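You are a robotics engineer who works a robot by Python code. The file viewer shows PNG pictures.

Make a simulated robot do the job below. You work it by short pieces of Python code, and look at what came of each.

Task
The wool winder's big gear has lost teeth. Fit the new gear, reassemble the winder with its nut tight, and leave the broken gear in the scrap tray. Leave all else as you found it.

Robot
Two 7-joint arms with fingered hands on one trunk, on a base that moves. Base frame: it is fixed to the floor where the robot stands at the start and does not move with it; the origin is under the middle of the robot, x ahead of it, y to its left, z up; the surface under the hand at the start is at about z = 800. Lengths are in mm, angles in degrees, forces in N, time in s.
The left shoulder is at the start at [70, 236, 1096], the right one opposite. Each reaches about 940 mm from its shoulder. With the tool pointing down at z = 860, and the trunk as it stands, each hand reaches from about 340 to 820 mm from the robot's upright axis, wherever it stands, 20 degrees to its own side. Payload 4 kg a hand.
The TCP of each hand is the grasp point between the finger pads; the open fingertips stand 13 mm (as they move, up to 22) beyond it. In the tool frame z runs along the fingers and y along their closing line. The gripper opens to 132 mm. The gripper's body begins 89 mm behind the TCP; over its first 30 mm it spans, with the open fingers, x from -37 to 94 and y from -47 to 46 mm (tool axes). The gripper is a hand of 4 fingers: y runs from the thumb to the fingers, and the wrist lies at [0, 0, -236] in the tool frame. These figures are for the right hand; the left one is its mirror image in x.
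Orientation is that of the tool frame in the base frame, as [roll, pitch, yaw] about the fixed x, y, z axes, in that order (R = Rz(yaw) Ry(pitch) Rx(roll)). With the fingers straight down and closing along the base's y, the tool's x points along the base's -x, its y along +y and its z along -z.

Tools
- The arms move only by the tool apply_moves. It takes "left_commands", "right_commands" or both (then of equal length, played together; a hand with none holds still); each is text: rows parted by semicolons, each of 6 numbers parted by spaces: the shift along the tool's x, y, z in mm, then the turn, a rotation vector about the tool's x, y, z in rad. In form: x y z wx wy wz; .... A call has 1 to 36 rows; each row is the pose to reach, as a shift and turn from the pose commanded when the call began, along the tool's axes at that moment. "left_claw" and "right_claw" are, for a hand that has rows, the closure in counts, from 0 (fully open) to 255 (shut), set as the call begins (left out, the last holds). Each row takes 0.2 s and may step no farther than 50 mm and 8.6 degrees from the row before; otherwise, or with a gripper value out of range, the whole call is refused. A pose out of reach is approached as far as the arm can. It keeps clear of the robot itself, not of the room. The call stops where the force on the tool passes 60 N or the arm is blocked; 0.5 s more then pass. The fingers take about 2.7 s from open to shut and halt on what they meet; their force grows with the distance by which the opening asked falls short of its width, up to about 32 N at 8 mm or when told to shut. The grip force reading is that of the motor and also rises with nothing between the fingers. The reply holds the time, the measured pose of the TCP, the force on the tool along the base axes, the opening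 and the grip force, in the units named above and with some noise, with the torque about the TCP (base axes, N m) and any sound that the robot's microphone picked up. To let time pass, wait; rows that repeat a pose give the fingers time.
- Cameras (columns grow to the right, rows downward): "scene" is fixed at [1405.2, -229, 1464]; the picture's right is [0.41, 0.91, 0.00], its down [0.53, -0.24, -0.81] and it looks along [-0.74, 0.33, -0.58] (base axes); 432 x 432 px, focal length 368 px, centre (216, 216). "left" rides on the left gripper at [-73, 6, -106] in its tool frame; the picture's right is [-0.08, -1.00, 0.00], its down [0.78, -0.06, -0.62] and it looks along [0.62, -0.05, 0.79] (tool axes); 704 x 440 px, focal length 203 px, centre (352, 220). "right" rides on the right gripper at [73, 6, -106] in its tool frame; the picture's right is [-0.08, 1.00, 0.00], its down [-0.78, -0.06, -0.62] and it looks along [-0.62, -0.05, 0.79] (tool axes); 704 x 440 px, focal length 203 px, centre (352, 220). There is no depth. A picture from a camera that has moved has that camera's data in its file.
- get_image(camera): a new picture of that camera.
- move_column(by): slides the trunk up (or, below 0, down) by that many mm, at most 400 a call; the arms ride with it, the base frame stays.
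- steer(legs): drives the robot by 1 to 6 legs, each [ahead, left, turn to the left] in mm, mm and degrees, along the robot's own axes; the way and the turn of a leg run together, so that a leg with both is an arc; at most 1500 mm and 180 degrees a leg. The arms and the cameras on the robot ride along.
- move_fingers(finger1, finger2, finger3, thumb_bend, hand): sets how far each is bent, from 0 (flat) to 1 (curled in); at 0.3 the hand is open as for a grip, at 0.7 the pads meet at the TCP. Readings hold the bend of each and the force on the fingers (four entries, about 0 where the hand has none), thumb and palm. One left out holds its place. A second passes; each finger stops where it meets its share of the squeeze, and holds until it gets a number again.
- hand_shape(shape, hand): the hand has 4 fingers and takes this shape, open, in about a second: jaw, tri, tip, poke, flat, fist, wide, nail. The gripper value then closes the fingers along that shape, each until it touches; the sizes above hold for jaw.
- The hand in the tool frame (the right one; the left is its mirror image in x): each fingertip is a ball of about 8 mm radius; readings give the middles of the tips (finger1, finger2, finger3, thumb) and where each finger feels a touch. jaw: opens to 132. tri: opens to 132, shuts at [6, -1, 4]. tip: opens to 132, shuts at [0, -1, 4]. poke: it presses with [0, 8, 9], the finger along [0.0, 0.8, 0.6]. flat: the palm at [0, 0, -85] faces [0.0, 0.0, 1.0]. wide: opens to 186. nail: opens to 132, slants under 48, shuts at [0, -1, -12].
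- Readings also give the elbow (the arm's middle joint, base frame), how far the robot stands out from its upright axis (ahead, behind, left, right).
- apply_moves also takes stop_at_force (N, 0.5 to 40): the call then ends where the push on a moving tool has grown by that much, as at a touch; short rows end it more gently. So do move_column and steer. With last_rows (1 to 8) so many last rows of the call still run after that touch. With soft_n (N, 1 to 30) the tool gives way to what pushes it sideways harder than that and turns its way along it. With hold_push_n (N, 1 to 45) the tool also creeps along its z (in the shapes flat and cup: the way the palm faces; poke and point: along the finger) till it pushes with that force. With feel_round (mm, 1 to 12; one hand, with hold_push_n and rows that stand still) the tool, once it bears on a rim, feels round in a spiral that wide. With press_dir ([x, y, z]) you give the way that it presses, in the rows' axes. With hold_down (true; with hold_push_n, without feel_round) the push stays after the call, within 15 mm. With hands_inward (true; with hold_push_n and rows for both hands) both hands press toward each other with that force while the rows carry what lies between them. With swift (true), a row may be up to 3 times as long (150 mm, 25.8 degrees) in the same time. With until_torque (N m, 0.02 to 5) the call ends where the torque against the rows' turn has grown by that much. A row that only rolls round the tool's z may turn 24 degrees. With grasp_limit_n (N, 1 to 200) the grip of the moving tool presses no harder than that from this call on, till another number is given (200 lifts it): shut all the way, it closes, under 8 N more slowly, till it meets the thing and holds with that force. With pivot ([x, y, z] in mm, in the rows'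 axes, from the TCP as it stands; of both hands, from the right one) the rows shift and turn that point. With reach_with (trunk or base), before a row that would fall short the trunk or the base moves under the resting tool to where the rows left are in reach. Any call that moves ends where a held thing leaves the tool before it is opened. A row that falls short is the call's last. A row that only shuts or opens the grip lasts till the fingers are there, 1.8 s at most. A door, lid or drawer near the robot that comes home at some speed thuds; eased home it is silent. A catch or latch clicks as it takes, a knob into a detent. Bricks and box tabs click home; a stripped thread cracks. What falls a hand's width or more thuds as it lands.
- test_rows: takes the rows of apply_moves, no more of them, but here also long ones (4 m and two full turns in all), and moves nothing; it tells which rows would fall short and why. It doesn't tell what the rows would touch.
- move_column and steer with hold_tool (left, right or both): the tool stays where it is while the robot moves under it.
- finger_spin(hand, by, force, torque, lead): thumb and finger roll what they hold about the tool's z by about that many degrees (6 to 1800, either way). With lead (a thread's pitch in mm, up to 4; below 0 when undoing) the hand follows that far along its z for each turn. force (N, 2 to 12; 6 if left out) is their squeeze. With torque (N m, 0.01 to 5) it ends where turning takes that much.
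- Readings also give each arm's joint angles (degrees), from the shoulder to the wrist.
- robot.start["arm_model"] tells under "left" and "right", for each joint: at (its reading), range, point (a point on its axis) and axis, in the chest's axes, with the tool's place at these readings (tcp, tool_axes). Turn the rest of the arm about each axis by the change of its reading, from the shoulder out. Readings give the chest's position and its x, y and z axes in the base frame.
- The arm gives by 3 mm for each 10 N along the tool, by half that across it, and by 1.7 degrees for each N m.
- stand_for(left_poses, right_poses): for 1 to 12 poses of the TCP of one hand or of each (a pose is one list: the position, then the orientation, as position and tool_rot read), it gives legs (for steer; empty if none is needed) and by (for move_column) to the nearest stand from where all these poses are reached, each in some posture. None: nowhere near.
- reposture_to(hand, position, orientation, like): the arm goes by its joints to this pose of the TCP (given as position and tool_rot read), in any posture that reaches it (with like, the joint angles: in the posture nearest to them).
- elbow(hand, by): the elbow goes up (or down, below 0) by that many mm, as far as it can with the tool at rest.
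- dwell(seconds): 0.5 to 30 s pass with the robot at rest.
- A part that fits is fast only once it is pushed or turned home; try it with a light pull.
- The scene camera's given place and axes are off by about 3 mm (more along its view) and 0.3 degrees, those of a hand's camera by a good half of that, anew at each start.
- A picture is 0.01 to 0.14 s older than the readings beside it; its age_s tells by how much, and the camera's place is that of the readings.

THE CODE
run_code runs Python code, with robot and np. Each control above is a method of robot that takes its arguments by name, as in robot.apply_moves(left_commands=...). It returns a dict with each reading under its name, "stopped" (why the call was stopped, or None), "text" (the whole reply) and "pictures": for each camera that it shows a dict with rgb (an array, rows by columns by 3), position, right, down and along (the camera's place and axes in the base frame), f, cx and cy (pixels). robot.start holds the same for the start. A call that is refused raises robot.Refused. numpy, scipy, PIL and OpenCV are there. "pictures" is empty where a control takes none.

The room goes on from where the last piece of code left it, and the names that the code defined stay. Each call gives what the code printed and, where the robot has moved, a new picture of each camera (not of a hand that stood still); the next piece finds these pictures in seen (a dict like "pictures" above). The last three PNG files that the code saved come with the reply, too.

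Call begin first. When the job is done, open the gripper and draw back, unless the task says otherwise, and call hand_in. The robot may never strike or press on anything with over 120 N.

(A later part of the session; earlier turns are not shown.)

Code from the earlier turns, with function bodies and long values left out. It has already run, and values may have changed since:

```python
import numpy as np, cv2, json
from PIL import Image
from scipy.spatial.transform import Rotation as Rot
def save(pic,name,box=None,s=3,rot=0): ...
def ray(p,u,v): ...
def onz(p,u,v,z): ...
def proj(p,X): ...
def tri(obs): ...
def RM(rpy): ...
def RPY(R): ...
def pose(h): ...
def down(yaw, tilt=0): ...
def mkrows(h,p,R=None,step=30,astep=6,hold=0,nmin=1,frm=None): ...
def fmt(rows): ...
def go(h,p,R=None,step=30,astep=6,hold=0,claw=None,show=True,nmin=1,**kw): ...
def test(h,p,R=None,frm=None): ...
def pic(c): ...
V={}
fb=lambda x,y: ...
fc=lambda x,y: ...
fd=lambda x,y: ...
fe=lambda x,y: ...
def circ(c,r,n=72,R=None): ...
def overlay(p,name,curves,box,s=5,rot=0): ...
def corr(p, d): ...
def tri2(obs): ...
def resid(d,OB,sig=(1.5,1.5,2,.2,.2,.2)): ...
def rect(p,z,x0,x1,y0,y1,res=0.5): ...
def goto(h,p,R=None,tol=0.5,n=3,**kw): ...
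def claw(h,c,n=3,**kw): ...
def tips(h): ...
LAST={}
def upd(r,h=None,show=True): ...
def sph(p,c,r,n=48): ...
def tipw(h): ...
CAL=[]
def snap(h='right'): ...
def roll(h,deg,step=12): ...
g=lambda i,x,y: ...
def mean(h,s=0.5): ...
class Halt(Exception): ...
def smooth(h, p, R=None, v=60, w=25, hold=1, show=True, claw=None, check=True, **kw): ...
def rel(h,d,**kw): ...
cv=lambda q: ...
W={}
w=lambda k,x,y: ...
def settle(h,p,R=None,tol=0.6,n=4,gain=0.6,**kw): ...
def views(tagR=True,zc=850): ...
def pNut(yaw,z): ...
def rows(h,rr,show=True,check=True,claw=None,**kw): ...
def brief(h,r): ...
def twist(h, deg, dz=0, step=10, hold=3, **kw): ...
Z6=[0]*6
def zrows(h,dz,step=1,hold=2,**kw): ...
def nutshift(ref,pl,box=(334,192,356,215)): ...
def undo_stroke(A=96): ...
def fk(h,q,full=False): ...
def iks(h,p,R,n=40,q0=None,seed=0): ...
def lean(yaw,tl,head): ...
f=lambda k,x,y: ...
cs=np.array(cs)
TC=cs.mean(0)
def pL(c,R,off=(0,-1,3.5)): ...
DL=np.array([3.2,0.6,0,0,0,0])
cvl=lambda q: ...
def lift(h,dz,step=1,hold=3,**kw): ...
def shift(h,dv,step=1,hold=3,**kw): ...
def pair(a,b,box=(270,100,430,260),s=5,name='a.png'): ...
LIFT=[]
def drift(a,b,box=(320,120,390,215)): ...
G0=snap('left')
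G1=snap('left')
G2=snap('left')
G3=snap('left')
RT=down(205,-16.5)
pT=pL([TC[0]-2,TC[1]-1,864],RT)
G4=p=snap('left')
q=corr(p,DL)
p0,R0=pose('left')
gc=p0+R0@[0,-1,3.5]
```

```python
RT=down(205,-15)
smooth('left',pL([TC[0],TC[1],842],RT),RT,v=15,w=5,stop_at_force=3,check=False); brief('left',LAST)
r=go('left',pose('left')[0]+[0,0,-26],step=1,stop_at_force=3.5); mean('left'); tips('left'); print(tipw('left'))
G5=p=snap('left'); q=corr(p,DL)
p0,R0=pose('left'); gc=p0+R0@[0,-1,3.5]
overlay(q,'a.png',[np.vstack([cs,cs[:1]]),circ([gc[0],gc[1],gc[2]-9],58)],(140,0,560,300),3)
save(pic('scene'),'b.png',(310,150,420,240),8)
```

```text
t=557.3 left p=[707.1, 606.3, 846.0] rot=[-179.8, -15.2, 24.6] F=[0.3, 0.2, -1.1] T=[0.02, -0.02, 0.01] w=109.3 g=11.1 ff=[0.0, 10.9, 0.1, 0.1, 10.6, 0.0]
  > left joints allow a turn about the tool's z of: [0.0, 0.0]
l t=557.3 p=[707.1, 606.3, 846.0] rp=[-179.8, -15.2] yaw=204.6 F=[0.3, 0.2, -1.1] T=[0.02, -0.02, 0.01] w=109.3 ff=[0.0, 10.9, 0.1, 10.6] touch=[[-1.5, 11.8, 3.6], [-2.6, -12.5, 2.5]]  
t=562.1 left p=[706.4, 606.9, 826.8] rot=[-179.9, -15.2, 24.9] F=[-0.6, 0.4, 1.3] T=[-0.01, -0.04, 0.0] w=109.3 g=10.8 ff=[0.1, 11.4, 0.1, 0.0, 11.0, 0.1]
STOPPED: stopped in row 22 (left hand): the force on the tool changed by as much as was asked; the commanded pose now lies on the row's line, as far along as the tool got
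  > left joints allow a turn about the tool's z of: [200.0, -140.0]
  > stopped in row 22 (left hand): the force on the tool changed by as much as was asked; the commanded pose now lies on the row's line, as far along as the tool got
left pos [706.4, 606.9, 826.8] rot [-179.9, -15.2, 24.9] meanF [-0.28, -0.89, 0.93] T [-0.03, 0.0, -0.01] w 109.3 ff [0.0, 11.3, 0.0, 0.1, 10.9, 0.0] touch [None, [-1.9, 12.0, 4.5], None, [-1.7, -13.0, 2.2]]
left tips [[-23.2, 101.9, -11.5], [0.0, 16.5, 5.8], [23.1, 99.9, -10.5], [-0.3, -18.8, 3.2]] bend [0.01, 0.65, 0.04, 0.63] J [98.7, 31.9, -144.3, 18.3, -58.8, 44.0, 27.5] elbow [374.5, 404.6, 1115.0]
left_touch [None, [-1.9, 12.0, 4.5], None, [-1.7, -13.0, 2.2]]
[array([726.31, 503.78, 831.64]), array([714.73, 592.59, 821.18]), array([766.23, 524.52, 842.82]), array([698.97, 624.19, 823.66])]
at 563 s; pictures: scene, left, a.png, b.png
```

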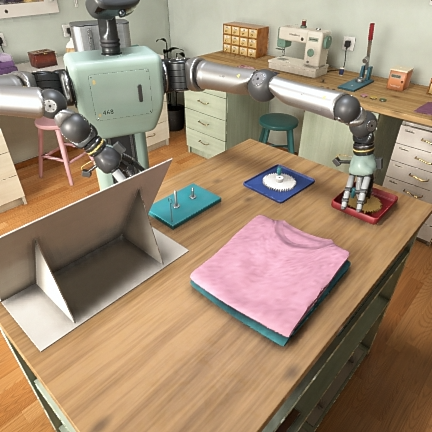

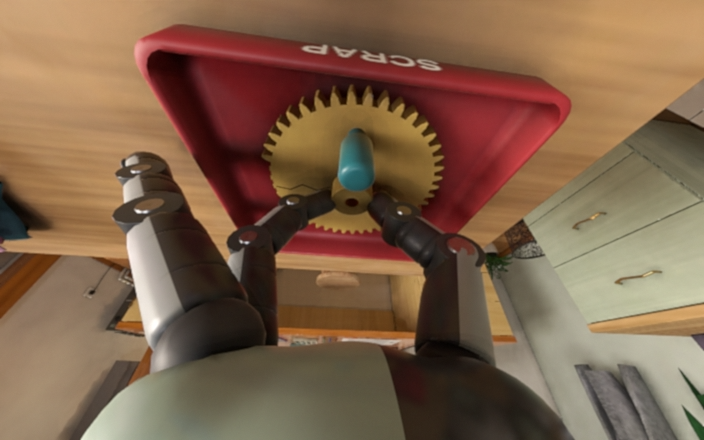

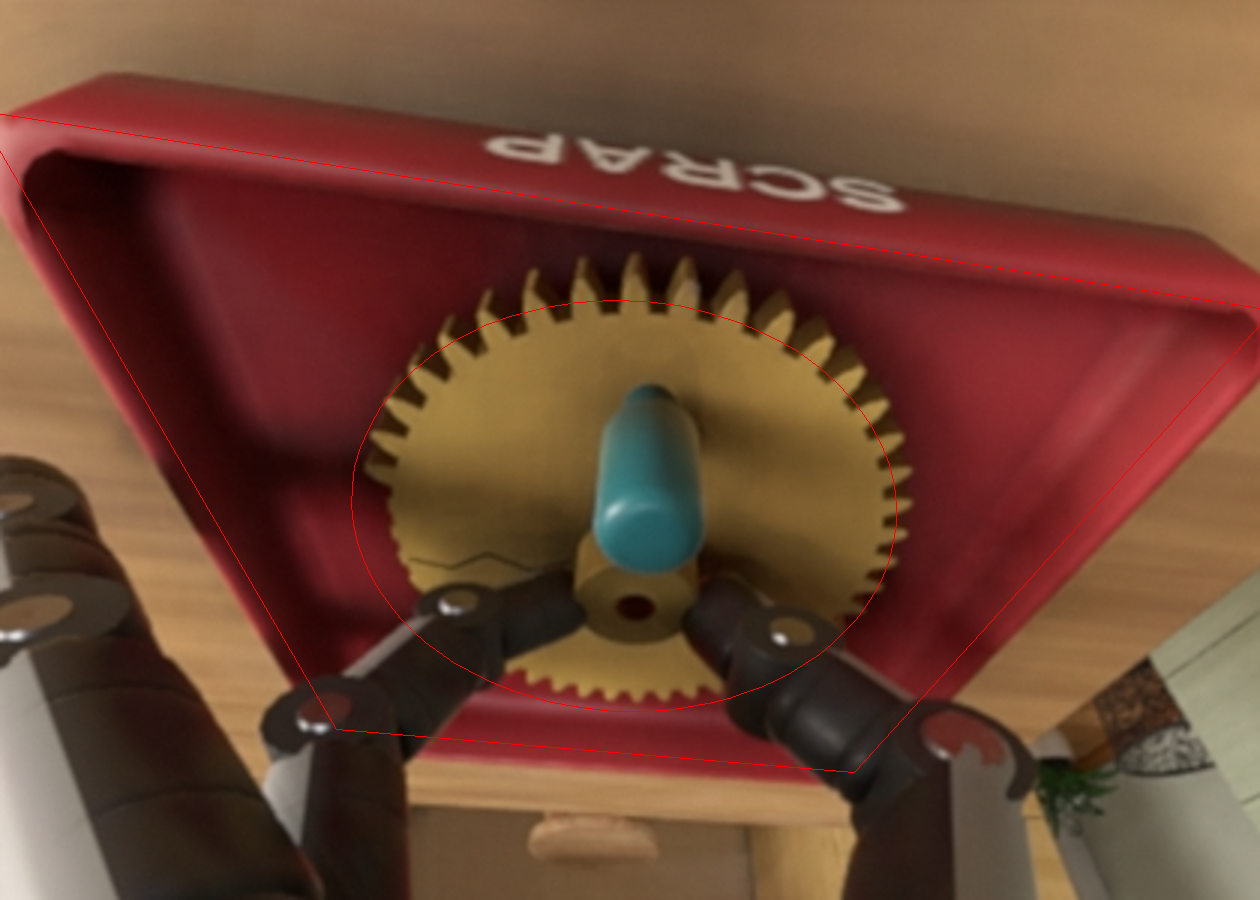

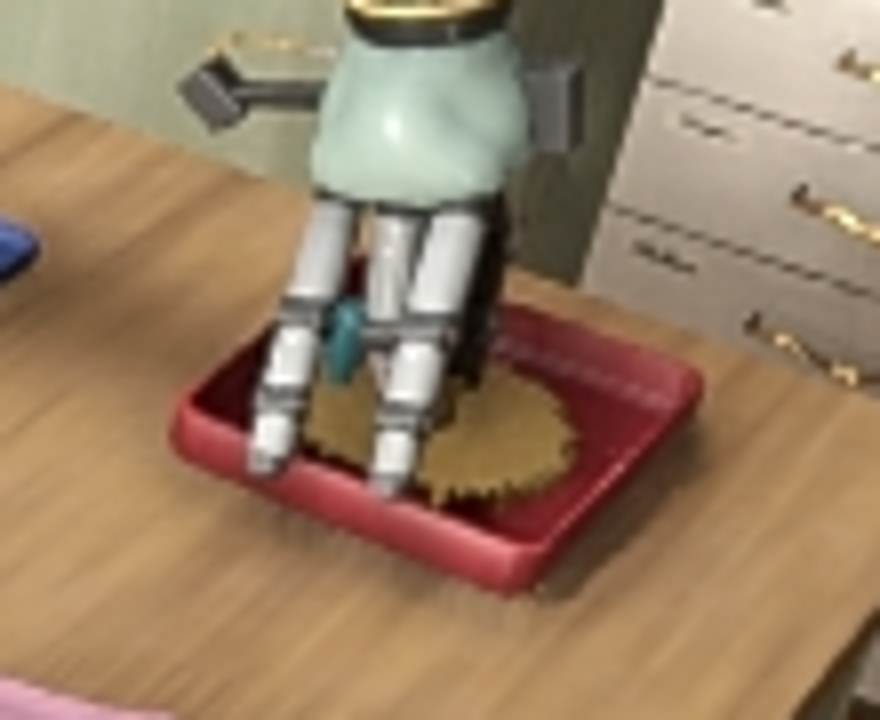

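```python
upd(robot.move_fingers(finger2=0.56,thumb_bend=0.55,hand='left'),'left'); tips('left')
smooth('left',pose('left')[0]+[-5,-2,35],v=25,stop_at_force=4); brief('left',LAST)
smooth('left',[660,560,915],down(195,-14),v=70)
G6=snap('left'); save(G6,'a.png',(200,0,600,280),3)
upd(robot.hand_shape(shape='tip',hand='left'),'left')
RN=down(150,-14)
smooth('left',pL([484,431,885],RN),RN,v=100,claw=185,grasp_limit_n=200); tips('left')
W['n']=p=snap('left'); q=corr(p,DL)
HN=np.array([483.9,431.3,824.5])
overlay(q,'b.png',[sph(q,t,8) for t in tipw('left')]+[circ(HN,13),circ(HN,4.2),circ(HN-[0,0,13.5],58.5)],(270,50,430,240),6)
```

```text
t=564.4 left p=[706.4, 607.2, 827.1] rot=[-179.9, -15.2, 24.9] F=[0.5, -0.4, 1.3] T=[-0.03, -0.05, 0.02] w=126.6 g=0.7 ff=[0.1, 1.5, 0.0, 0.1, 0.0, 0.0]
left tips [[-22.5, 104.1, -13.7], [0.6, 33.0, 5.1], [22.8, 102.4, -12.6], [-0.1, -35.3, 2.6]] bend [0.0, 0.54, 0.01, 0.55] J [98.8, 31.9, -144.3, 18.2, -58.8, 43.9, 27.5] elbow [374.5, 404.6, 1115.0]
left_touch [None, [-4.7, 35.1, 13.5], None, None]
t=567.2 left p=[702.4, 605.0, 862.5] rot=[-179.8, -15.2, 24.9] F=[-0.5, -0.6, 0.1] T=[0.01, -0.02, 0.01] w=126.1 g=0.1 ff=[0.0, 0.0, 0.0, 0.0, 0.0, 0.0]
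  > left joints allow a turn about the tool's z of: [200.0, -150.0]
l t=567.2 p=[702.4, 605.0, 862.5] rp=[-179.8, -15.2] yaw=204.9 F=[-0.5, -0.6, 0.1] T=[0.01, -0.02, 0.01] w=126.1 ff=[0.0, 0.0, 0.0, 0.0] touch=[]  
t=570.2 left p=[660.3, 559.6, 914.3] rot=[179.6, -13.9, 15.1] F=[-0.8, -0.2, 0.7] T=[-0.01, 0.0, -0.03] w=126.1 g=0.0 ff=[0.0, 0.1, 0.0, 0.0, 0.0, 0.0]
  > left joints allow a turn about the tool's z of: [200.0, -160.0]
t=571.6 left p=[660.2, 559.4, 914.3] rot=[179.6, -13.9, 15.1] F=[0.3, 0.2, -0.7] T=[-0.02, -0.01, 0.01] w=73.9 g=0.0 ff=[0.0, 0.0, 0.0, 0.0, 0.0, 0.1]
t=575.6 left p=[482.2, 430.5, 889.3] rot=[-179.8, -13.9, -29.9] F=[0.4, 0.9, -0.3] T=[-0.02, 0.0, -0.01] w=36.6 g=0.1 ff=[0.0, 0.0, 0.0, 0.0, 0.0, 0.0]
  > left joints allow a turn about the tool's z of: [170.0, -170.0]
left tips [[-22.6, 103.6, -12.1], [0.5, 26.6, 4.8], [22.8, 99.7, -10.3], [-0.5, -28.0, 4.2]] bend [0.01, 0.59, 0.03, 0.59] J [134.0, 77.8, -121.5, 110.5, -83.9, 11.6, 2.4] elbow [151.9, 568.7, 1148.7]
at 576 s; pictures: scene, left, a.png, b.png
```

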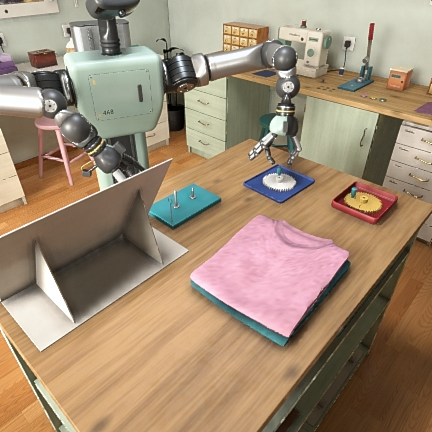

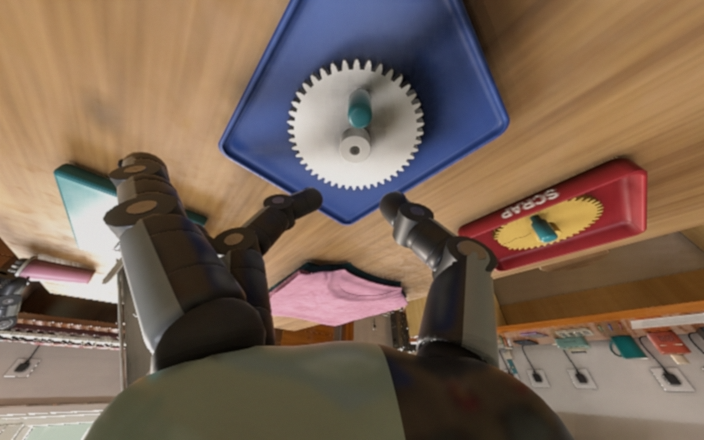

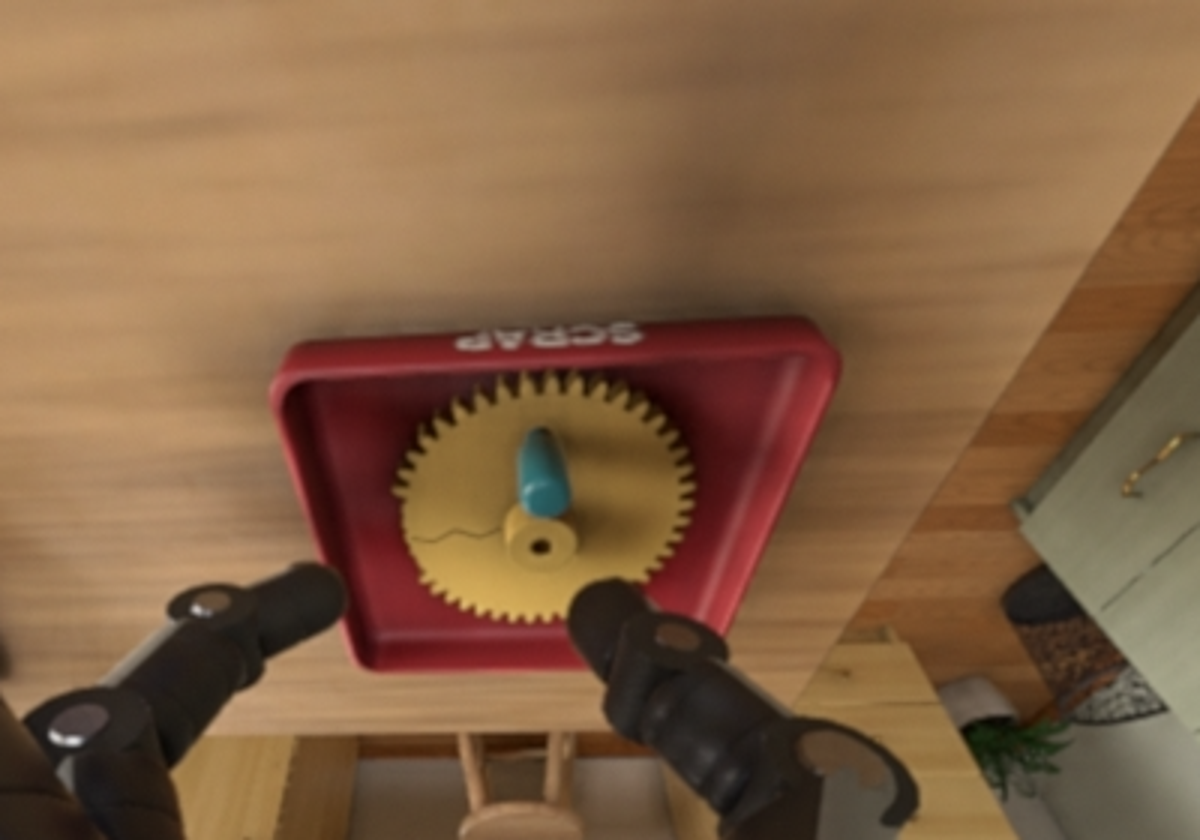

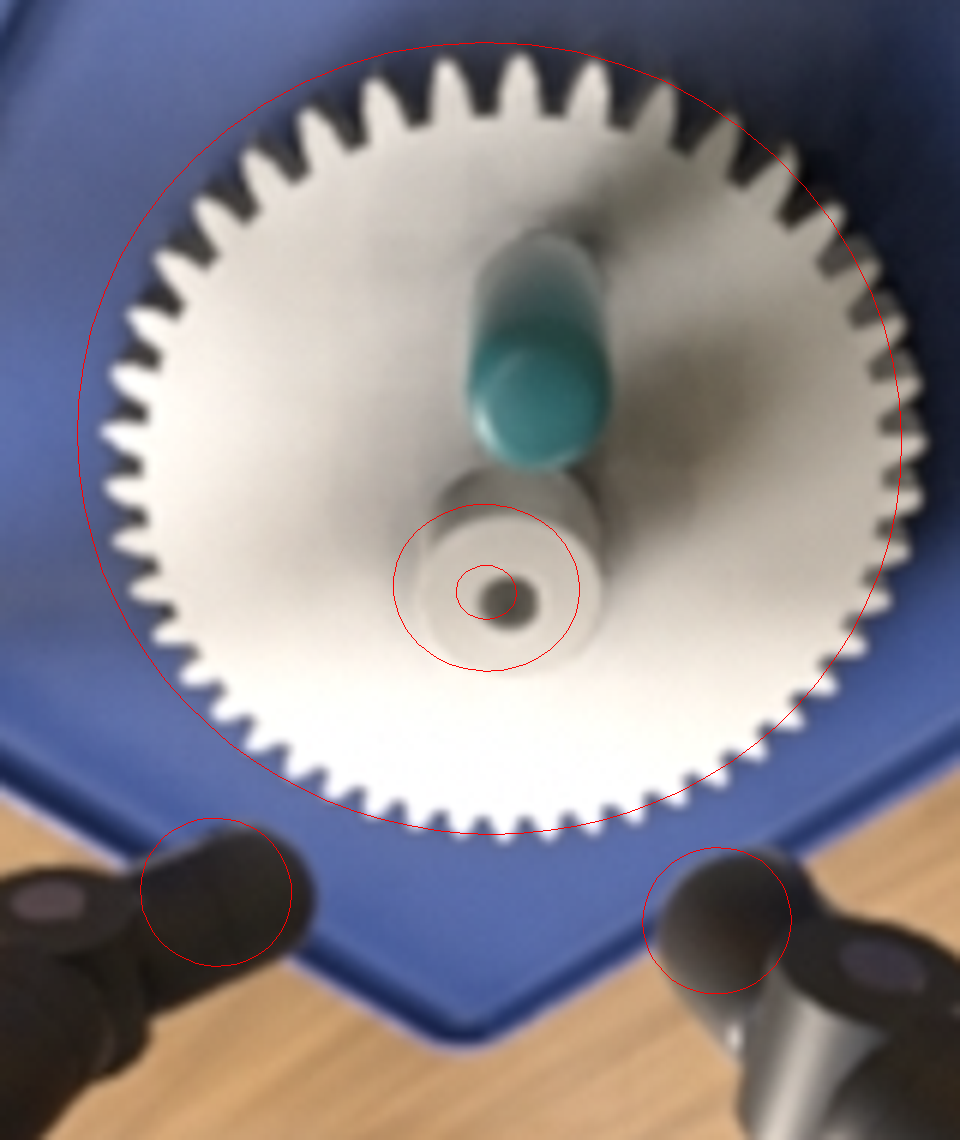

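```python
for k,p in list(W.items())+[('L%d'%i,p) for i,p in enumerate(LIFT)]+[('G%d'%i,p) for i,p in enumerate([G0,G1,G2,G3,G4,G5,G6])]+[('R'+k,p) for k,p in V.items()]+[('C%d'%i,p) for i,p in enumerate(CAL)]:
    if 'tcp' in p:
        p0,R0=p['tcp']; print(k,p0,R0.T@(p['position']-p0),(R0.T@p['along']).round(4).tolist())
```

```text
a [ 439.3  441.6 1001.6] [ -72.18    5.89 -106.86] [0.616, -0.0477, 0.7863]
b [483.6 429.3 928.5] [ -72.55    5.98 -108.4 ] [0.6142, -0.0477, 0.7876]
c [502.  414.4 920.6] [ -75.76    6.13 -107.74] [0.6159, -0.0467, 0.7864]
d [478.4 187.5 883.9] [ -71.79    5.22 -106.8 ] [0.615, -0.0454, 0.7873]
e [468.3 128.7 904.9] [ -72.96    7.97 -108.49] [0.6143, -0.048, 0.7876]
f [597.9 481.  962.8] [ -73.14    5.32 -107.67] [0.6156, -0.0482, 0.7865]
g [670.3 584.1 929.4] [ -72.68    4.97 -106.4 ] [0.6166, -0.0481, 0.7858]
h [467.2 114.7 888.4] [ -72.23    6.81 -106.21] [0.6151, -0.0458, 0.7871]
i [469.  118.6 857.5] [ -70.81    7.34 -107.48] [0.614, -0.046, 0.788]
j [468.4 115.4 847.9] [ -73.01    5.83 -106.77] [0.6144, -0.0477, 0.7876]
k [468.9 115.1 847.6] [ -73.07    5.9  -106.79] [0.6145, -0.0477, 0.7875]
l [469.6 115.7 851.2] [ -72.94    6.97 -107.17] [0.6146, -0.0486, 0.7873]
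m [469.6 115.7 851.2] [ -72.94    6.97 -107.17] [0.6146, -0.0486, 0.7873]
n [482.2 430.6 889.2] [ -72.36    5.54 -107.34] [0.6146, -0.048, 0.7874]
L0 [469.5 114.9 858.6] [ -73.21    4.88 -108.89] [0.6146, -0.0475, 0.7875]
L1 [468.9 116.5 866.7] [ -71.9     5.63 -106.51] [0.6148, -0.0448, 0.7874]
L2 [469.7 116.2 874.9] [ -71.84    5.93 -107.86] [0.6155, -0.0453, 0.7869]
L3 [469.2 116.1 883.7] [ -72.16    7.69 -106.19] [0.6159, -0.047, 0.7864]
L4 [469.1 115.8 893.4] [ -73.58    6.36 -107.77] [0.6158, -0.0472, 0.7866]
G0 [469.  115.8 893.4] [ -73.51    6.29 -107.76] [0.6157, -0.0472, 0.7866]
G1 [499.7 199.8 890.5] [ -71.83    4.73 -105.83] [0.6138, -0.048, 0.7881]
G2 [590.6 370.4 885.4] [ -73.8     6.14 -107.43] [0.6139, -0.0491, 0.7879]
G3 [659.5 510.2 872.4] [ -74.02    5.64 -106.84] [0.6144, -0.048, 0.7876]
G4 [701.3 604.1 868. ] [ -71.51    5.51 -105.88] [0.6156, -0.0467, 0.7867]
G5 [706.4 606.9 826.8] [ -72.3     4.63 -107.42] [0.6149, -0.0449, 0.7872]
G6 [660.2 559.4 914.2] [ -72.91    5.82 -108.14] [0.6149, -0.0472, 0.7872]
Ri [492.3  55.5 944.2] [  72.94    5.32 -107.02] [-0.6143, -0.0518, 0.7873]
Rj [493.7  55.8 902.4] [  72.4     6.76 -106.37] [-0.615, -0.0472, 0.7871]
Rk [493.7  55.8 902.2] [  72.54    6.71 -106.37] [-0.6153, -0.0469, 0.787]
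Rl [495.   56.7 936.6] [  74.18    5.44 -106.94] [-0.615, -0.0465, 0.7871]
Rm [495.1  56.8 985.4] [  74.58    8.31 -106.98] [-0.6151, -0.0469, 0.7872]
Rn [ 458.2 -126.7  890.1] [  74.98    5.66 -107.15] [-0.616, -0.0469, 0.7864]
Ro [ 456.1 -150.4  930.2] [  74.26    4.99 -106.22] [-0.6146, -0.0485, 0.7874]
Ro2 [ 456.2 -150.3  930.1] [  74.35    5.03 -106.22] [-0.6146, -0.0483, 0.7874]
Rp [468.6 114.4 940.1] [  72.31    4.93 -104.94] [-0.6133, -0.0485, 0.7883]
Rq [468.5 117.4 895.1] [  73.24    4.78 -106.  ] [-0.6156, -0.0475, 0.7866]
Rr [468.4 114.8 860.7] [  73.94    4.84 -107.56] [-0.6169, -0.0485, 0.7856]
C0 [466.8 114.2 952.1] [  73.44    3.54 -104.81] [-0.6161, -0.0479, 0.7863]
C1 [467.  113.7 952.5] [  74.53    4.09 -105.13] [-0.6129, -0.0478, 0.7886]
C2 [466.6 114.5 952.6] [  73.38    6.11 -106.2 ] [-0.614, -0.045, 0.788]
C3 [466.6 113.8 952.5] [  71.87    5.04 -105.75] [-0.6148, -0.0477, 0.7872]
C4 [469.3 115.4 950.2] [  74.4     5.75 -107.92] [-0.6171, -0.0477, 0.7854]
C5 [469.  114.1 950.5] [  72.42    6.87 -106.05] [-0.6145, -0.0496, 0.7875]
at 576 s; pictures: none, as the robot has not moved
```

```python
def camtool(h):
    ps=[p for p in (list(W.values())+LIFT if h=='left' else list(V.values())+CAL) if 'tcp' in p]
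    C=np.mean([p['tcp'][1].T@np.c_[p['right'],p['down'],p['along']] for p in ps],0); U,_,Vt=np.linalg.svd(C); C=U@Vt
    t=np.array([-73,6,-106.5]) if h=='left' else np.array([73,6,-106.5])
    return t,C
CT={h:camtool(h) for h in('left','right')}
DD={'left':np.array([1.9,1.2,0,0,0,0]),'right':np.array([0.5,-0.3,0,0,0.15,0])}
def fixed(p,h,tcp=None):
    p0,R0=tcp if tcp is not None else p['tcp']; t,C=CT[h]; q=dict(p); q['position']=p0+R0@t; q['right'],q['down'],q['along']=(R0@C).T
    return corr(q,DD[h])
def intool(p,X): return p['tcp'][1].T@(X-p['tcp'][0])
# old gear, as gripped
p=W['k']; q=fixed(p,'left'); X=onz(q,351.3,205,847); print('old hub top',X,intool(p,X),'at tips level',intool(p,X-[0,0,3.5]))
p=W['j']; q=fixed(p,'left')
im1=overlay(q,None,[sph(q,p['tcp'][0]+p['tcp'][1]@t,8) for t in ([0,26,4.7],[0,-28.2,3.8])]+[circ(onz(q,352,205,847),13),circ(onz(q,352,205,847)-[0,0,13.5],58.5)],(270,80,430,250),5)
p=W['n']; q=fixed(p,'left'); X=onz(q,270+509/6,50+602/6,824.5); print('new hub',X)
im2=overlay(q,None,[sph(q,p['tcp'][0]+p['tcp'][1]@t,8) for t in ([0,26,4.7],[0,-28.2,3.8])]+[circ(X,13),circ(X-[0,0,13.5],58.5)],(270,50,430,220),5)
Image.fromarray(np.hstack([im1,im2])).save('a.png')
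test('left',pL([*X[:2],820],RN),RN)
```

```text
old hub top [469.77 115.68 847.  ] [-0.04 -1.04  0.61] at tips level [-0.9  -1.04  4.  ]
new hub [485.51 432.06 824.5 ]
every row is in reach
left fingertips at the last pose, as now bent (base frame): [[411.0, 356.0, 829.0], [473.0, 409.0, 818.0], [452.0, 336.0, 838.0], [500.0, 456.0, 819.0]]
at 576 s; pictures: scene, a.png
```

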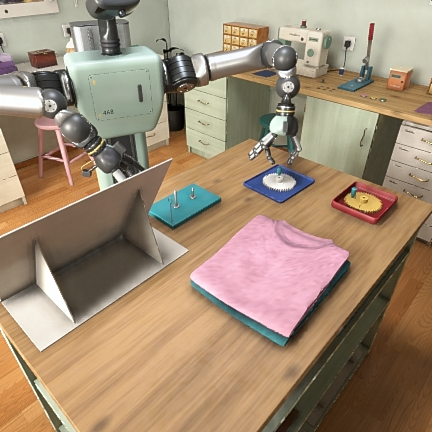

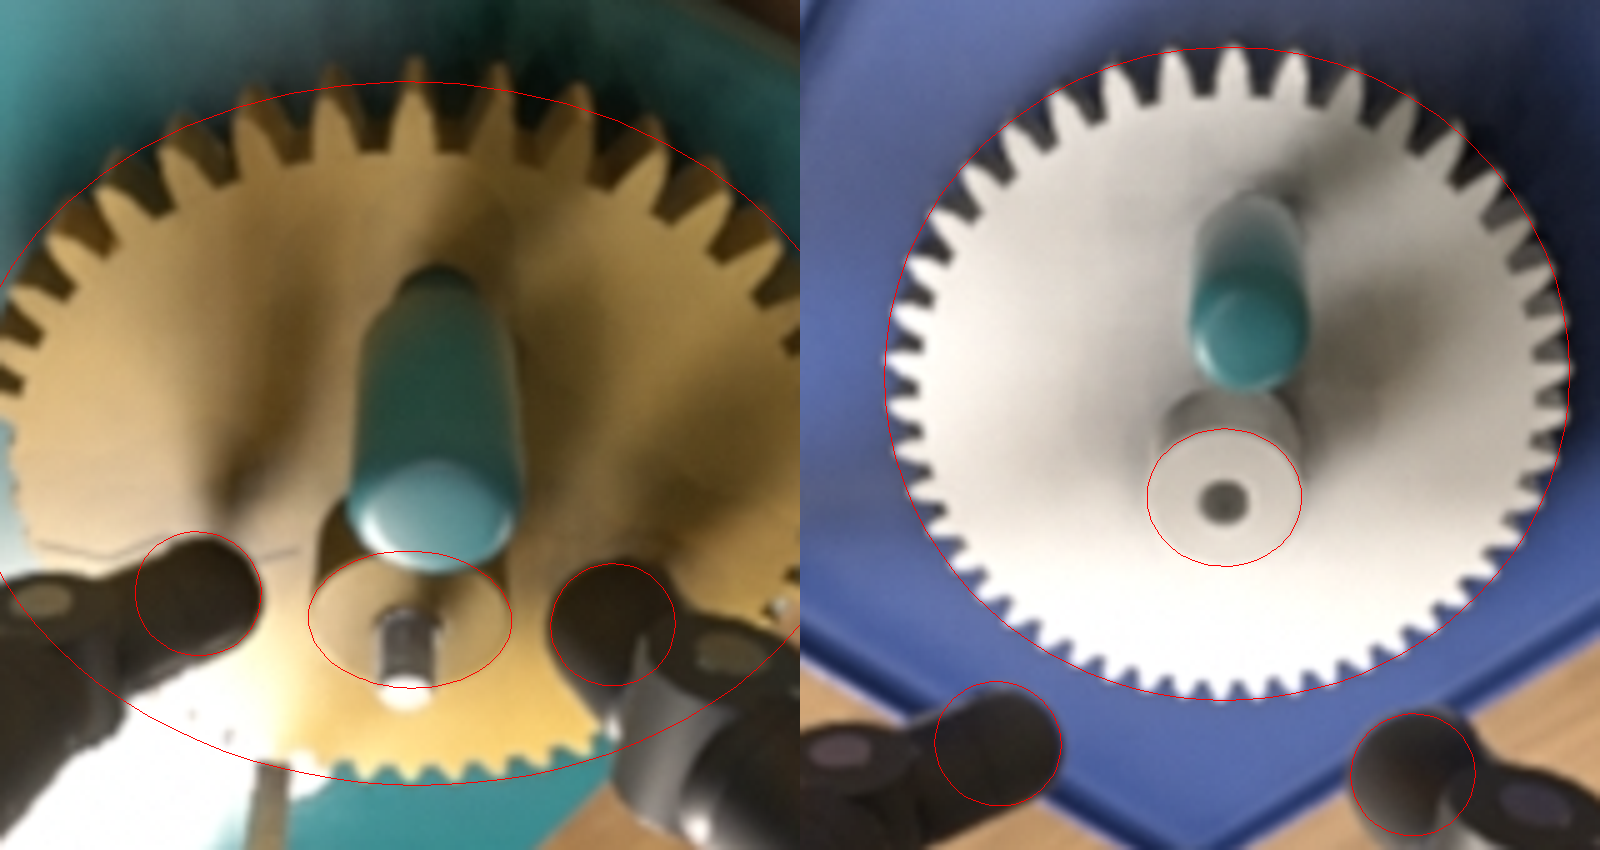

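```python
def hubpix(p,guess,rad=7):
    g=cv2.cvtColor(p['rgb'],cv2.COLOR_RGB2GRAY).astype(float); u0,v0=int(guess[0]),int(guess[1])
    sub=g[v0-rad-3:v0+rad+4,u0-rad-3:u0+rad+4]; th=(sub.min()+np.percentile(sub,75))/2
    m=(sub<th).astype('u1'); n,lab,st,cen=cv2.connectedComponentsWithStats(m)
    i=1+np.argmin([np.hypot(*(c-rad-3)) for c in cen[1:]]); return cen[i]+[u0-rad-3+0.5,v0-rad-3+0.5],st[i][4]
def relto(p,h,X,tgt):
    # world shift of the hand that puts the seen point X at tool-frame point tgt
    return X-(p['tcp'][0]+p['tcp'][1]@np.array(tgt))
TGT=[1.6,-1.0,0.6]
d=relto(W['n'],'left',X,TGT); print(d)
smooth('left',pose('left')[0]+d+[0,0,12],v=35,stop_at_force=5)
W['o']=p=snap('left'); q=fixed(p,'left'); uv,a=hubpix(p,proj(q,X)); X=onz(q,*uv,824.5); print(uv,a,X,relto(p,'left',X,TGT)); tips('left')
overlay(q,'a.png',[circ(X,13),circ(X,4.2),circ(X-[0,0,13.5],58.5)],(250,70,450,250),5)
```

```text
[  1.34   1.44 -64.5 ]
t=579.2 left p=[483.8, 432.4, 835.9] rot=[-179.8, -13.8, -29.9] F=[0.3, 0.3, 0.5] T=[-0.01, 0.01, 0.01] w=36.6 g=0.0 ff=[0.0, 0.1, 0.0, 0.0, 0.0, 0.1]
  > left joints allow a turn about the tool's z of: [170.0, -170.0]
[351.02 196.45] 79 [487.31 431.43 824.5 ] [  1.34  -0.9  -11.2 ]
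left tips [[-22.6, 103.6, -12.1], [0.5, 26.6, 4.8], [22.8, 99.7, -10.3], [-0.5, -28.0, 4.2]] bend [0.01, 0.59, 0.03, 0.59] J [127.5, 79.5, -123.3, 111.0, -77.1, 7.0, 1.4] elbow [151.8, 571.9, 1130.1]
at 580 s; pictures: scene, left, a.png
```

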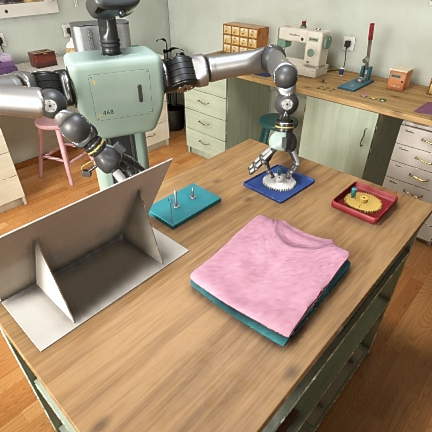

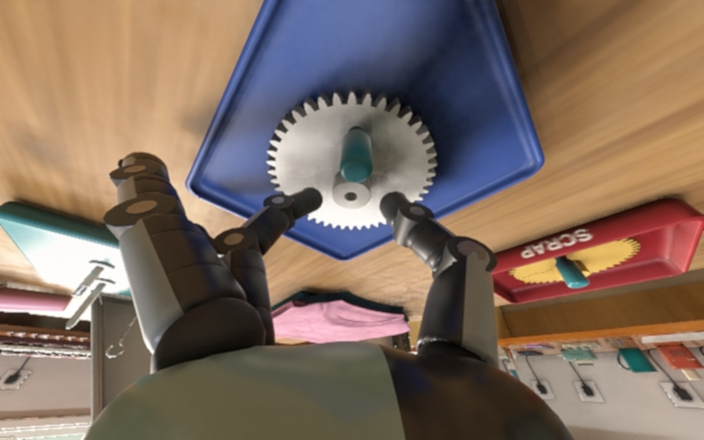

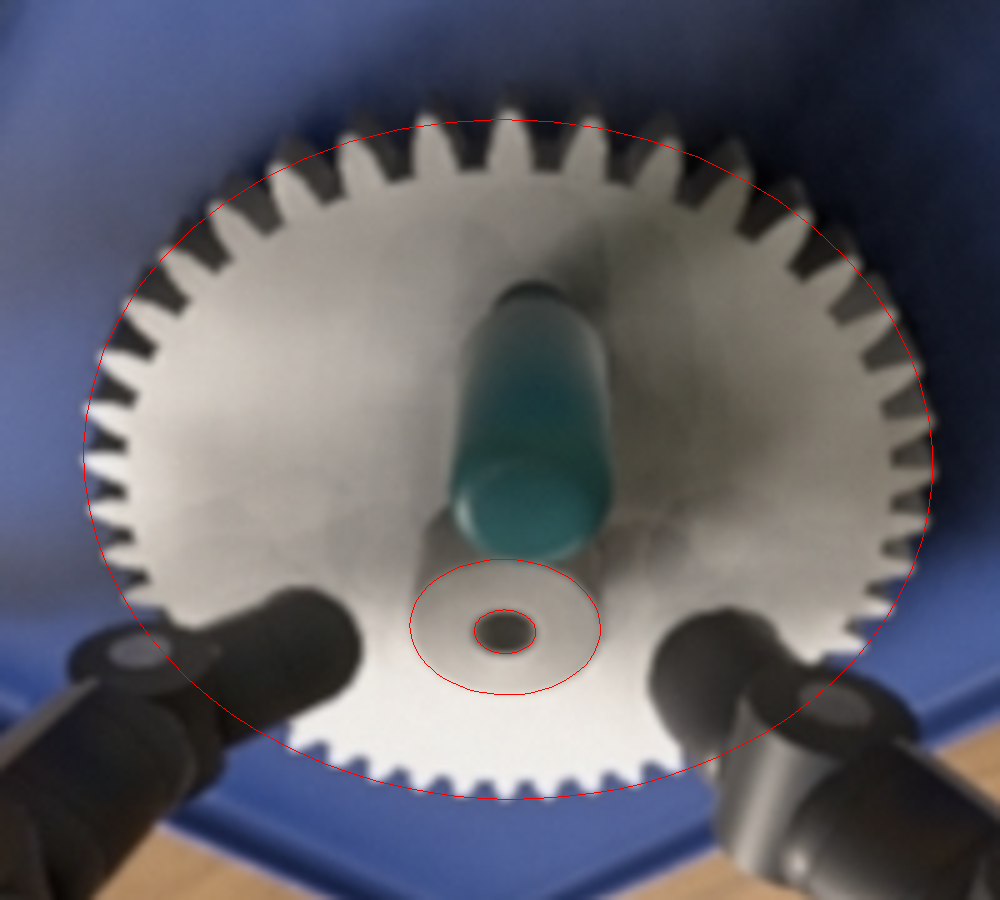

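```python
lift('left',-16,step=0.7,hold=0,stop_at_force=2,check=False); mean('left')
W['p']=p=snap('left'); uv,a=hubpix(p,(352,205)); print(uv,a)
pair(W['j'],W['p'])
```

```text
l t=583.3 p=[484.8, 432.9, 828.0] rp=[-179.8, -13.8] yaw=150.1 F=[0.0, -0.7, 0.4] T=[-0.01, -0.04, 0.01] w=36.5 ff=[0.0, 0.0, 0.1, 0.6] touch=[[-6.5, -30.8, 14.2]] stopped in row 15 (left hand): the force on the tool changed by as much as was asked; the commanded pose now lies on the row's line, as far along as the tool got 
left pos [484.9, 432.9, 828.0] rot [-179.8, -13.9, -29.9] meanF [-0.15, -0.11, 0.76] T [0.01, -0.02, 0.01] w 36.1 ff [0.0, 0.0, 0.0, 0.1, 0.6, 0.1] touch [None, None, None, [-6.3, -31.4, 15.2]]
[350.43 204.51] 88
at 584 s; pictures: scene, left, a.png
```

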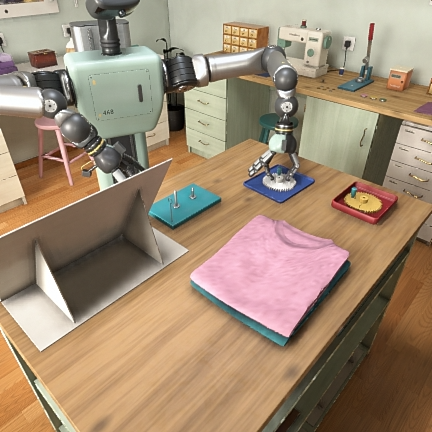

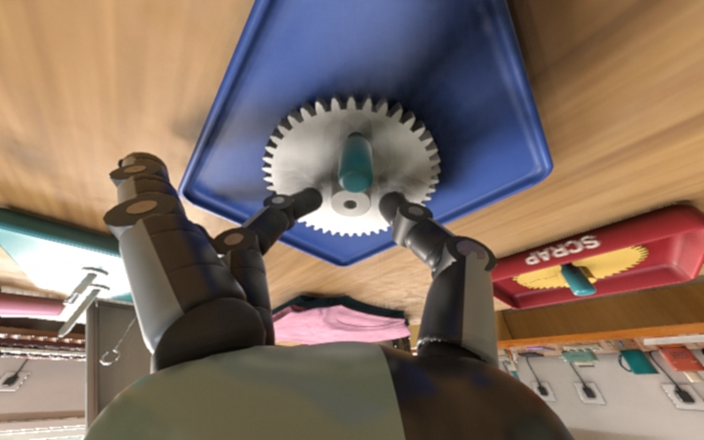

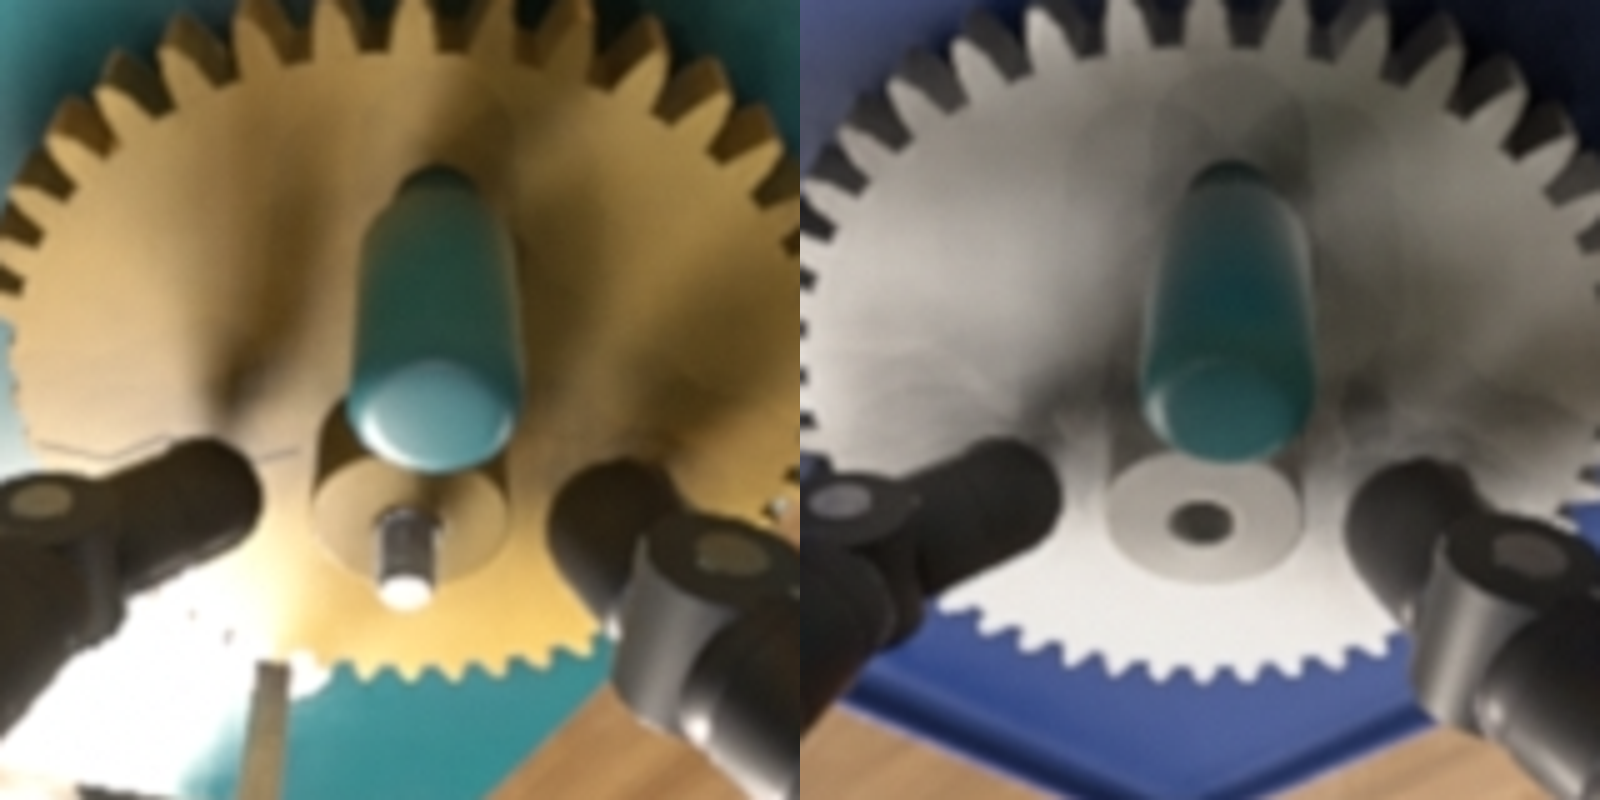

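```python
hd=lambda a:np.array([np.cos(np.radians(a)),np.sin(np.radians(a)),0])
shift('left',1.6*hd(150)+0.4*hd(240)+[0,0,0.15])
W['q']=p=snap('left'); print(hubpix(p,(352,205)))
rows('left',[Z6]*8,claw=255,grasp_limit_n=16); rows('left',[Z6]*4); tips('left')
W['r']=p=snap('left'); print(hubpix(p,(352,205)))
lift('left',6,stop_at_force=6)
W['s']=p=snap('left'); print(hubpix(p,(352,205)),drift(W['r'],p))
pair(W['r'],W['s'],(250,80,450,260),4)
```

```text
l t=585.5 p=[481.9, 433.1, 828.2] rp=[-179.8, -13.9] yaw=150.1 F=[0.26, -0.18, 0.27]m T=[-0.03, 0.0, 0.0] w=38.0 ff=[0.1, 0.1, 0.0, 0.0] touch=[]  
(array([350.46, 205.88]), np.int32(82))
l t=588.4 p=[481.9, 433.1, 828.3] rp=[-179.9, -13.9] yaw=150.1 F=[0.11, 0.03, 0.25]m T=[-0.03, 0.0, 0.0] w=22.5 ff=[0.0, 6.4, 0.0, 6.5] touch=[[0.7, 11.7, 4.4], [0.9, -13.4, 3.7]]  
l t=589.3 p=[481.9, 433.1, 828.3] rp=[-179.9, -13.9] yaw=150.1 F=[0.15, 0.43, 0.24]m T=[-0.03, 0.02, 0.02] w=22.5 ff=[0.0, 6.4, 0.0, 6.6] touch=[[1.9, 12.2, 5.2], [1.0, -14.7, 3.8]]  
left tips [[-23.3, 78.8, 2.9], [0.9, 17.9, 4.9], [22.7, 79.1, 4.0], [0.3, -20.6, 3.6]] bend [0.24, 0.64, 0.26, 0.63] J [126.4, 79.8, -123.4, 111.1, -76.2, 6.3, 1.2] elbow [152.5, 573.1, 1131.7]
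left_touch [None, [1.9, 12.2, 5.2], None, [1.0, -14.7, 3.8]]
(array([351.4, 206.2]), np.int32(79))
l t=592.1 p=[482.1, 432.2, 834.1] rp=[-179.8, -13.9] yaw=150.1 F=[-0.01, 0.0, -1.1]m T=[0.01, -0.01, -0.02] w=21.8 ff=[0.1, 10.7, 0.1, 10.7] touch=[[1.9, 13.4, 4.9], [1.9, -13.0, 3.4]]  
(array([350.31, 207.04]), np.int32(79)) [(-4.0, 0.25, 0.91), (-0.75, 0.75, 0.97)]
at 593 s; pictures: scene, left, a.png
```

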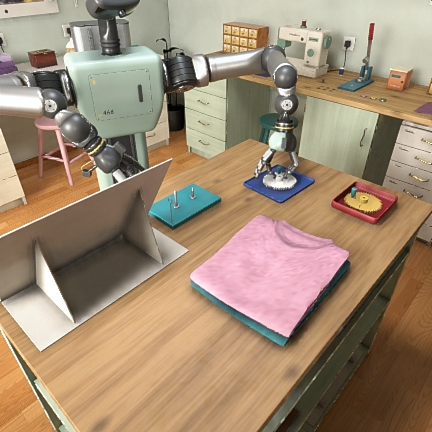

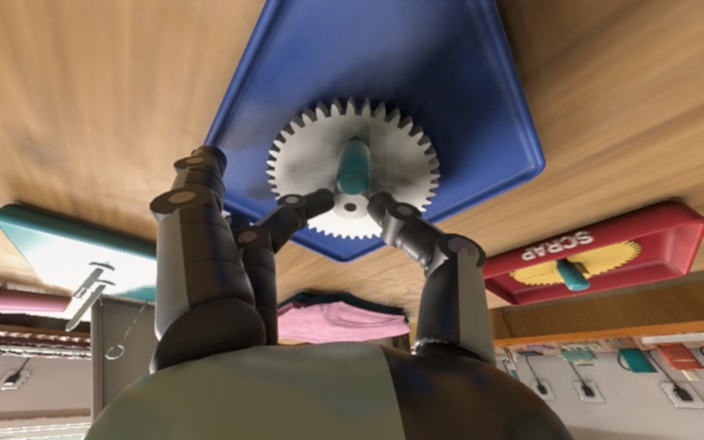

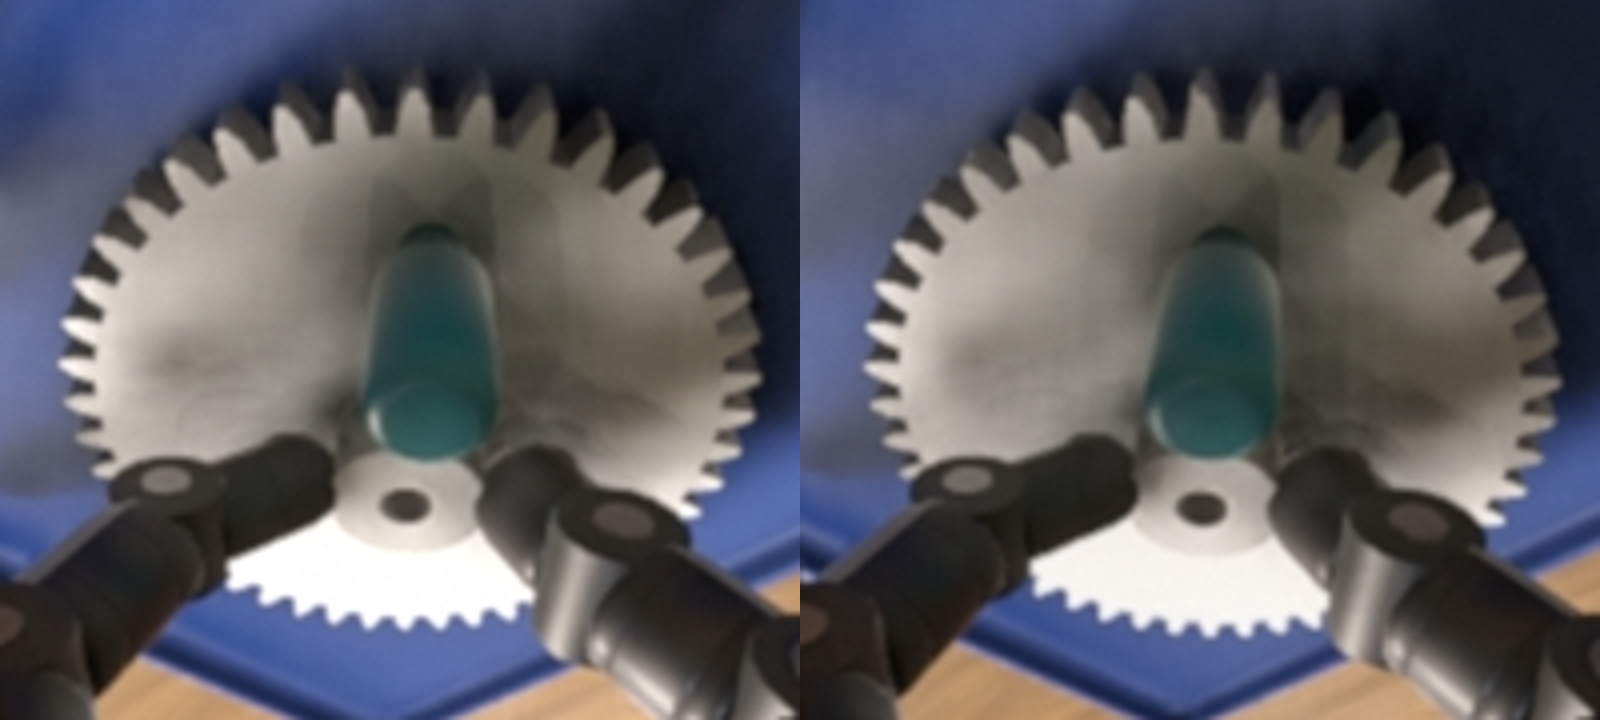

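```python
from scipy.ndimage import map_coordinates, gaussian_filter
from scipy.optimize import minimize
def projN(q,X):
    d=X-q['position']; w=d@q['along']; return np.stack([q['cx']+q['f']*(d@q['right'])/w,q['cy']+q['f']*(d@q['down'])/w],-1)
def samp(img,uv): return map_coordinates(img,[uv[...,1]-0.5,uv[...,0]-0.5],order=1,mode='nearest')
p=W['n']; q=fixed(p,'left'); Xn=onz(q,270+509/6,50+602/6,824.5)
a=np.radians(np.arange(0,360,0.25)); rr=np.arange(46,64,0.25)
Pp=Xn-[0,0,13.5]+np.stack([rr[:,None]*np.cos(a),rr[:,None]*np.sin(a),0*rr[:,None]*a],-1)
pol=samp(p['rgb'][...,0].astype(float),projN(q,Pp))
F=np.abs(np.fft.rfft(pol[38]-pol[38].mean())); print('teeth',np.argsort(-F)[:4])
Image.fromarray(np.clip(pol,0,255).astype('u1')).resize((1440,288)).save('a.png')
```

```text
teeth [44  1 43  2]
at 593 s; pictures: a.png
```

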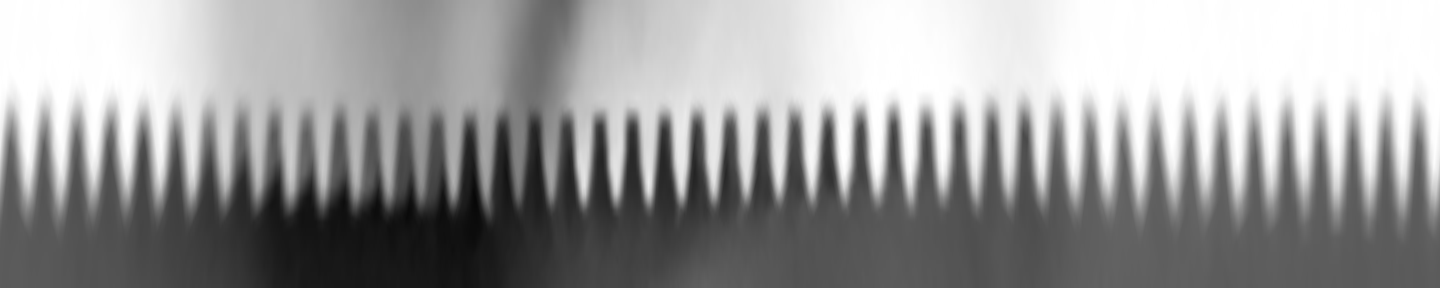

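```python
NT=44
def toothocc(r,ph):
    # ph in pitches from tooth centre; half width in pitches
    hw=np.interp(r,[51.9,53.5,55,57.5],[0.33,0.31,0.24,0.10]); d=np.abs((ph+0.5)%1-0.5)
    s=0.35
    t=1/(1+np.exp(-(hw-d)*7.85/s))/(1+np.exp((r-57.5)/s))
    return np.maximum(t,1/(1+np.exp((r-51.9)/s)))
_r=np.arange(50,59.1,0.5); _ph=np.arange(-0.5,0.5,1/16)
_k=np.arange(NT); _A=(_k[:,None,None]+_ph[None,None,:])*2*np.pi/NT+0*_r[None,:,None]; _R=_r[None,:,None]+0*_A
_PT=np.stack([_R*np.cos(_A),_R*np.sin(_A),0*_A],-1).reshape(NT,-1,3)
_T=toothocc(_r[:,None],_ph[None,:]).ravel(); _T=(_T-_T.mean())/np.linalg.norm(_T-_T.mean())
def gearfit(p,x0,h='left',R0=None,vis=None,hub=None,hh=13.5):
    # x = centre of face in tool frame (3), tilt about tool x, y (deg) from R0, spin (deg)
    q=fixed(p,h,(np.zeros(3),np.eye(3))); img=gaussian_filter(p['rgb'][...,0].astype(float),0.4)
    def GR(x): return Rot.from_rotvec(np.radians([x[3],x[4],0])).as_matrix()@R0@Rot.from_euler('z',x[5],degrees=True).as_matrix()
    def sc(x):
        uv=projN(q,_PT@GR(x).T+x[:3]); I=samp(img,uv); I=I-I.mean(1,keepdims=True)
        return (I@_T)/(np.linalg.norm(I,axis=1)+20)
    def cost(x):
        s=sc(x); c=-np.sum(np.maximum(s,0)**2)
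        if hub is not None: c+=0.5*np.sum((projN(q,x[:3]+GR(x)[:,2]*hh)-hub)**2)
        return c
    best=None
    for sp in np.arange(0,360/NT,1.4):
        x=np.array(x0,float); x[5]+=sp
        r=minimize(cost,x,method='Powell',options=dict(xtol=0.02,ftol=1e-4))
        if best is None or r.fun<best.fun: best=r
    x=best.x; return x,GR(x),best.fun,q
RG0=RN.T  # level gear, in the tool frame
def showfit(p,name=None,x0=None,box=(250,80,450,260),s=4):
    uv,_=hubpix(p,(351,206))
    if x0 is None: x0=np.r_[np.array([1.2,-1,0.6])-RG0[:,2]*13.5,0,0,0]
    x,G,c,q=gearfit(p,x0,R0=RG0,hub=uv)
    n=p['tcp'][1]@G[:,2]
    print('fit',x,round(c,1),'hub',uv,'normal in world',n.round(3),'tilt',np.degrees(np.arccos(n[2])).round(1),'bore bottom in tool',x[:3]-G[:,2]*8)
    im=overlay(q,name,[[x[:3]+G@[57.5*np.cos(a),57.5*np.sin(a),0]] for a in _k*2*np.pi/NT]+[circ(x[:3]+G[:,2]*13.5,13,R=G)],box,s)
    return x,G,im
xq,Gq,i0=showfit(W['q']); xr,Gr,i1=showfit(W['r']); xs,Gs,i2=showfit(W['s'])
Image.fromarray(np.hstack([i1,i2])).save('a.png')
```

```text
fit [-2.19 -0.66 14.52 -0.18  0.5   6.65] -31.7 hub [350.38 205.94] normal in world [-0.01  0.    1.  ] tilt 0.4 bore bottom in tool [-4.05 -0.63 22.3 ]
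fit [-1.8  -1.33 14.62 -0.21  0.49  6.25] -30.9 hub [351.36 206.29] normal in world [-0.01  0.01  1.  ] tilt 0.4 bore bottom in tool [-3.67 -1.3  22.39]
fit [-0.88 -1.23 14.74  2.09  1.52 -0.94] -30.4 hub [350.31 207.03] normal in world [-0.04 -0.02  1.  ] tilt 2.6 bore bottom in tool [-2.61 -1.52 22.54]
at 593 s; pictures: a.png
```

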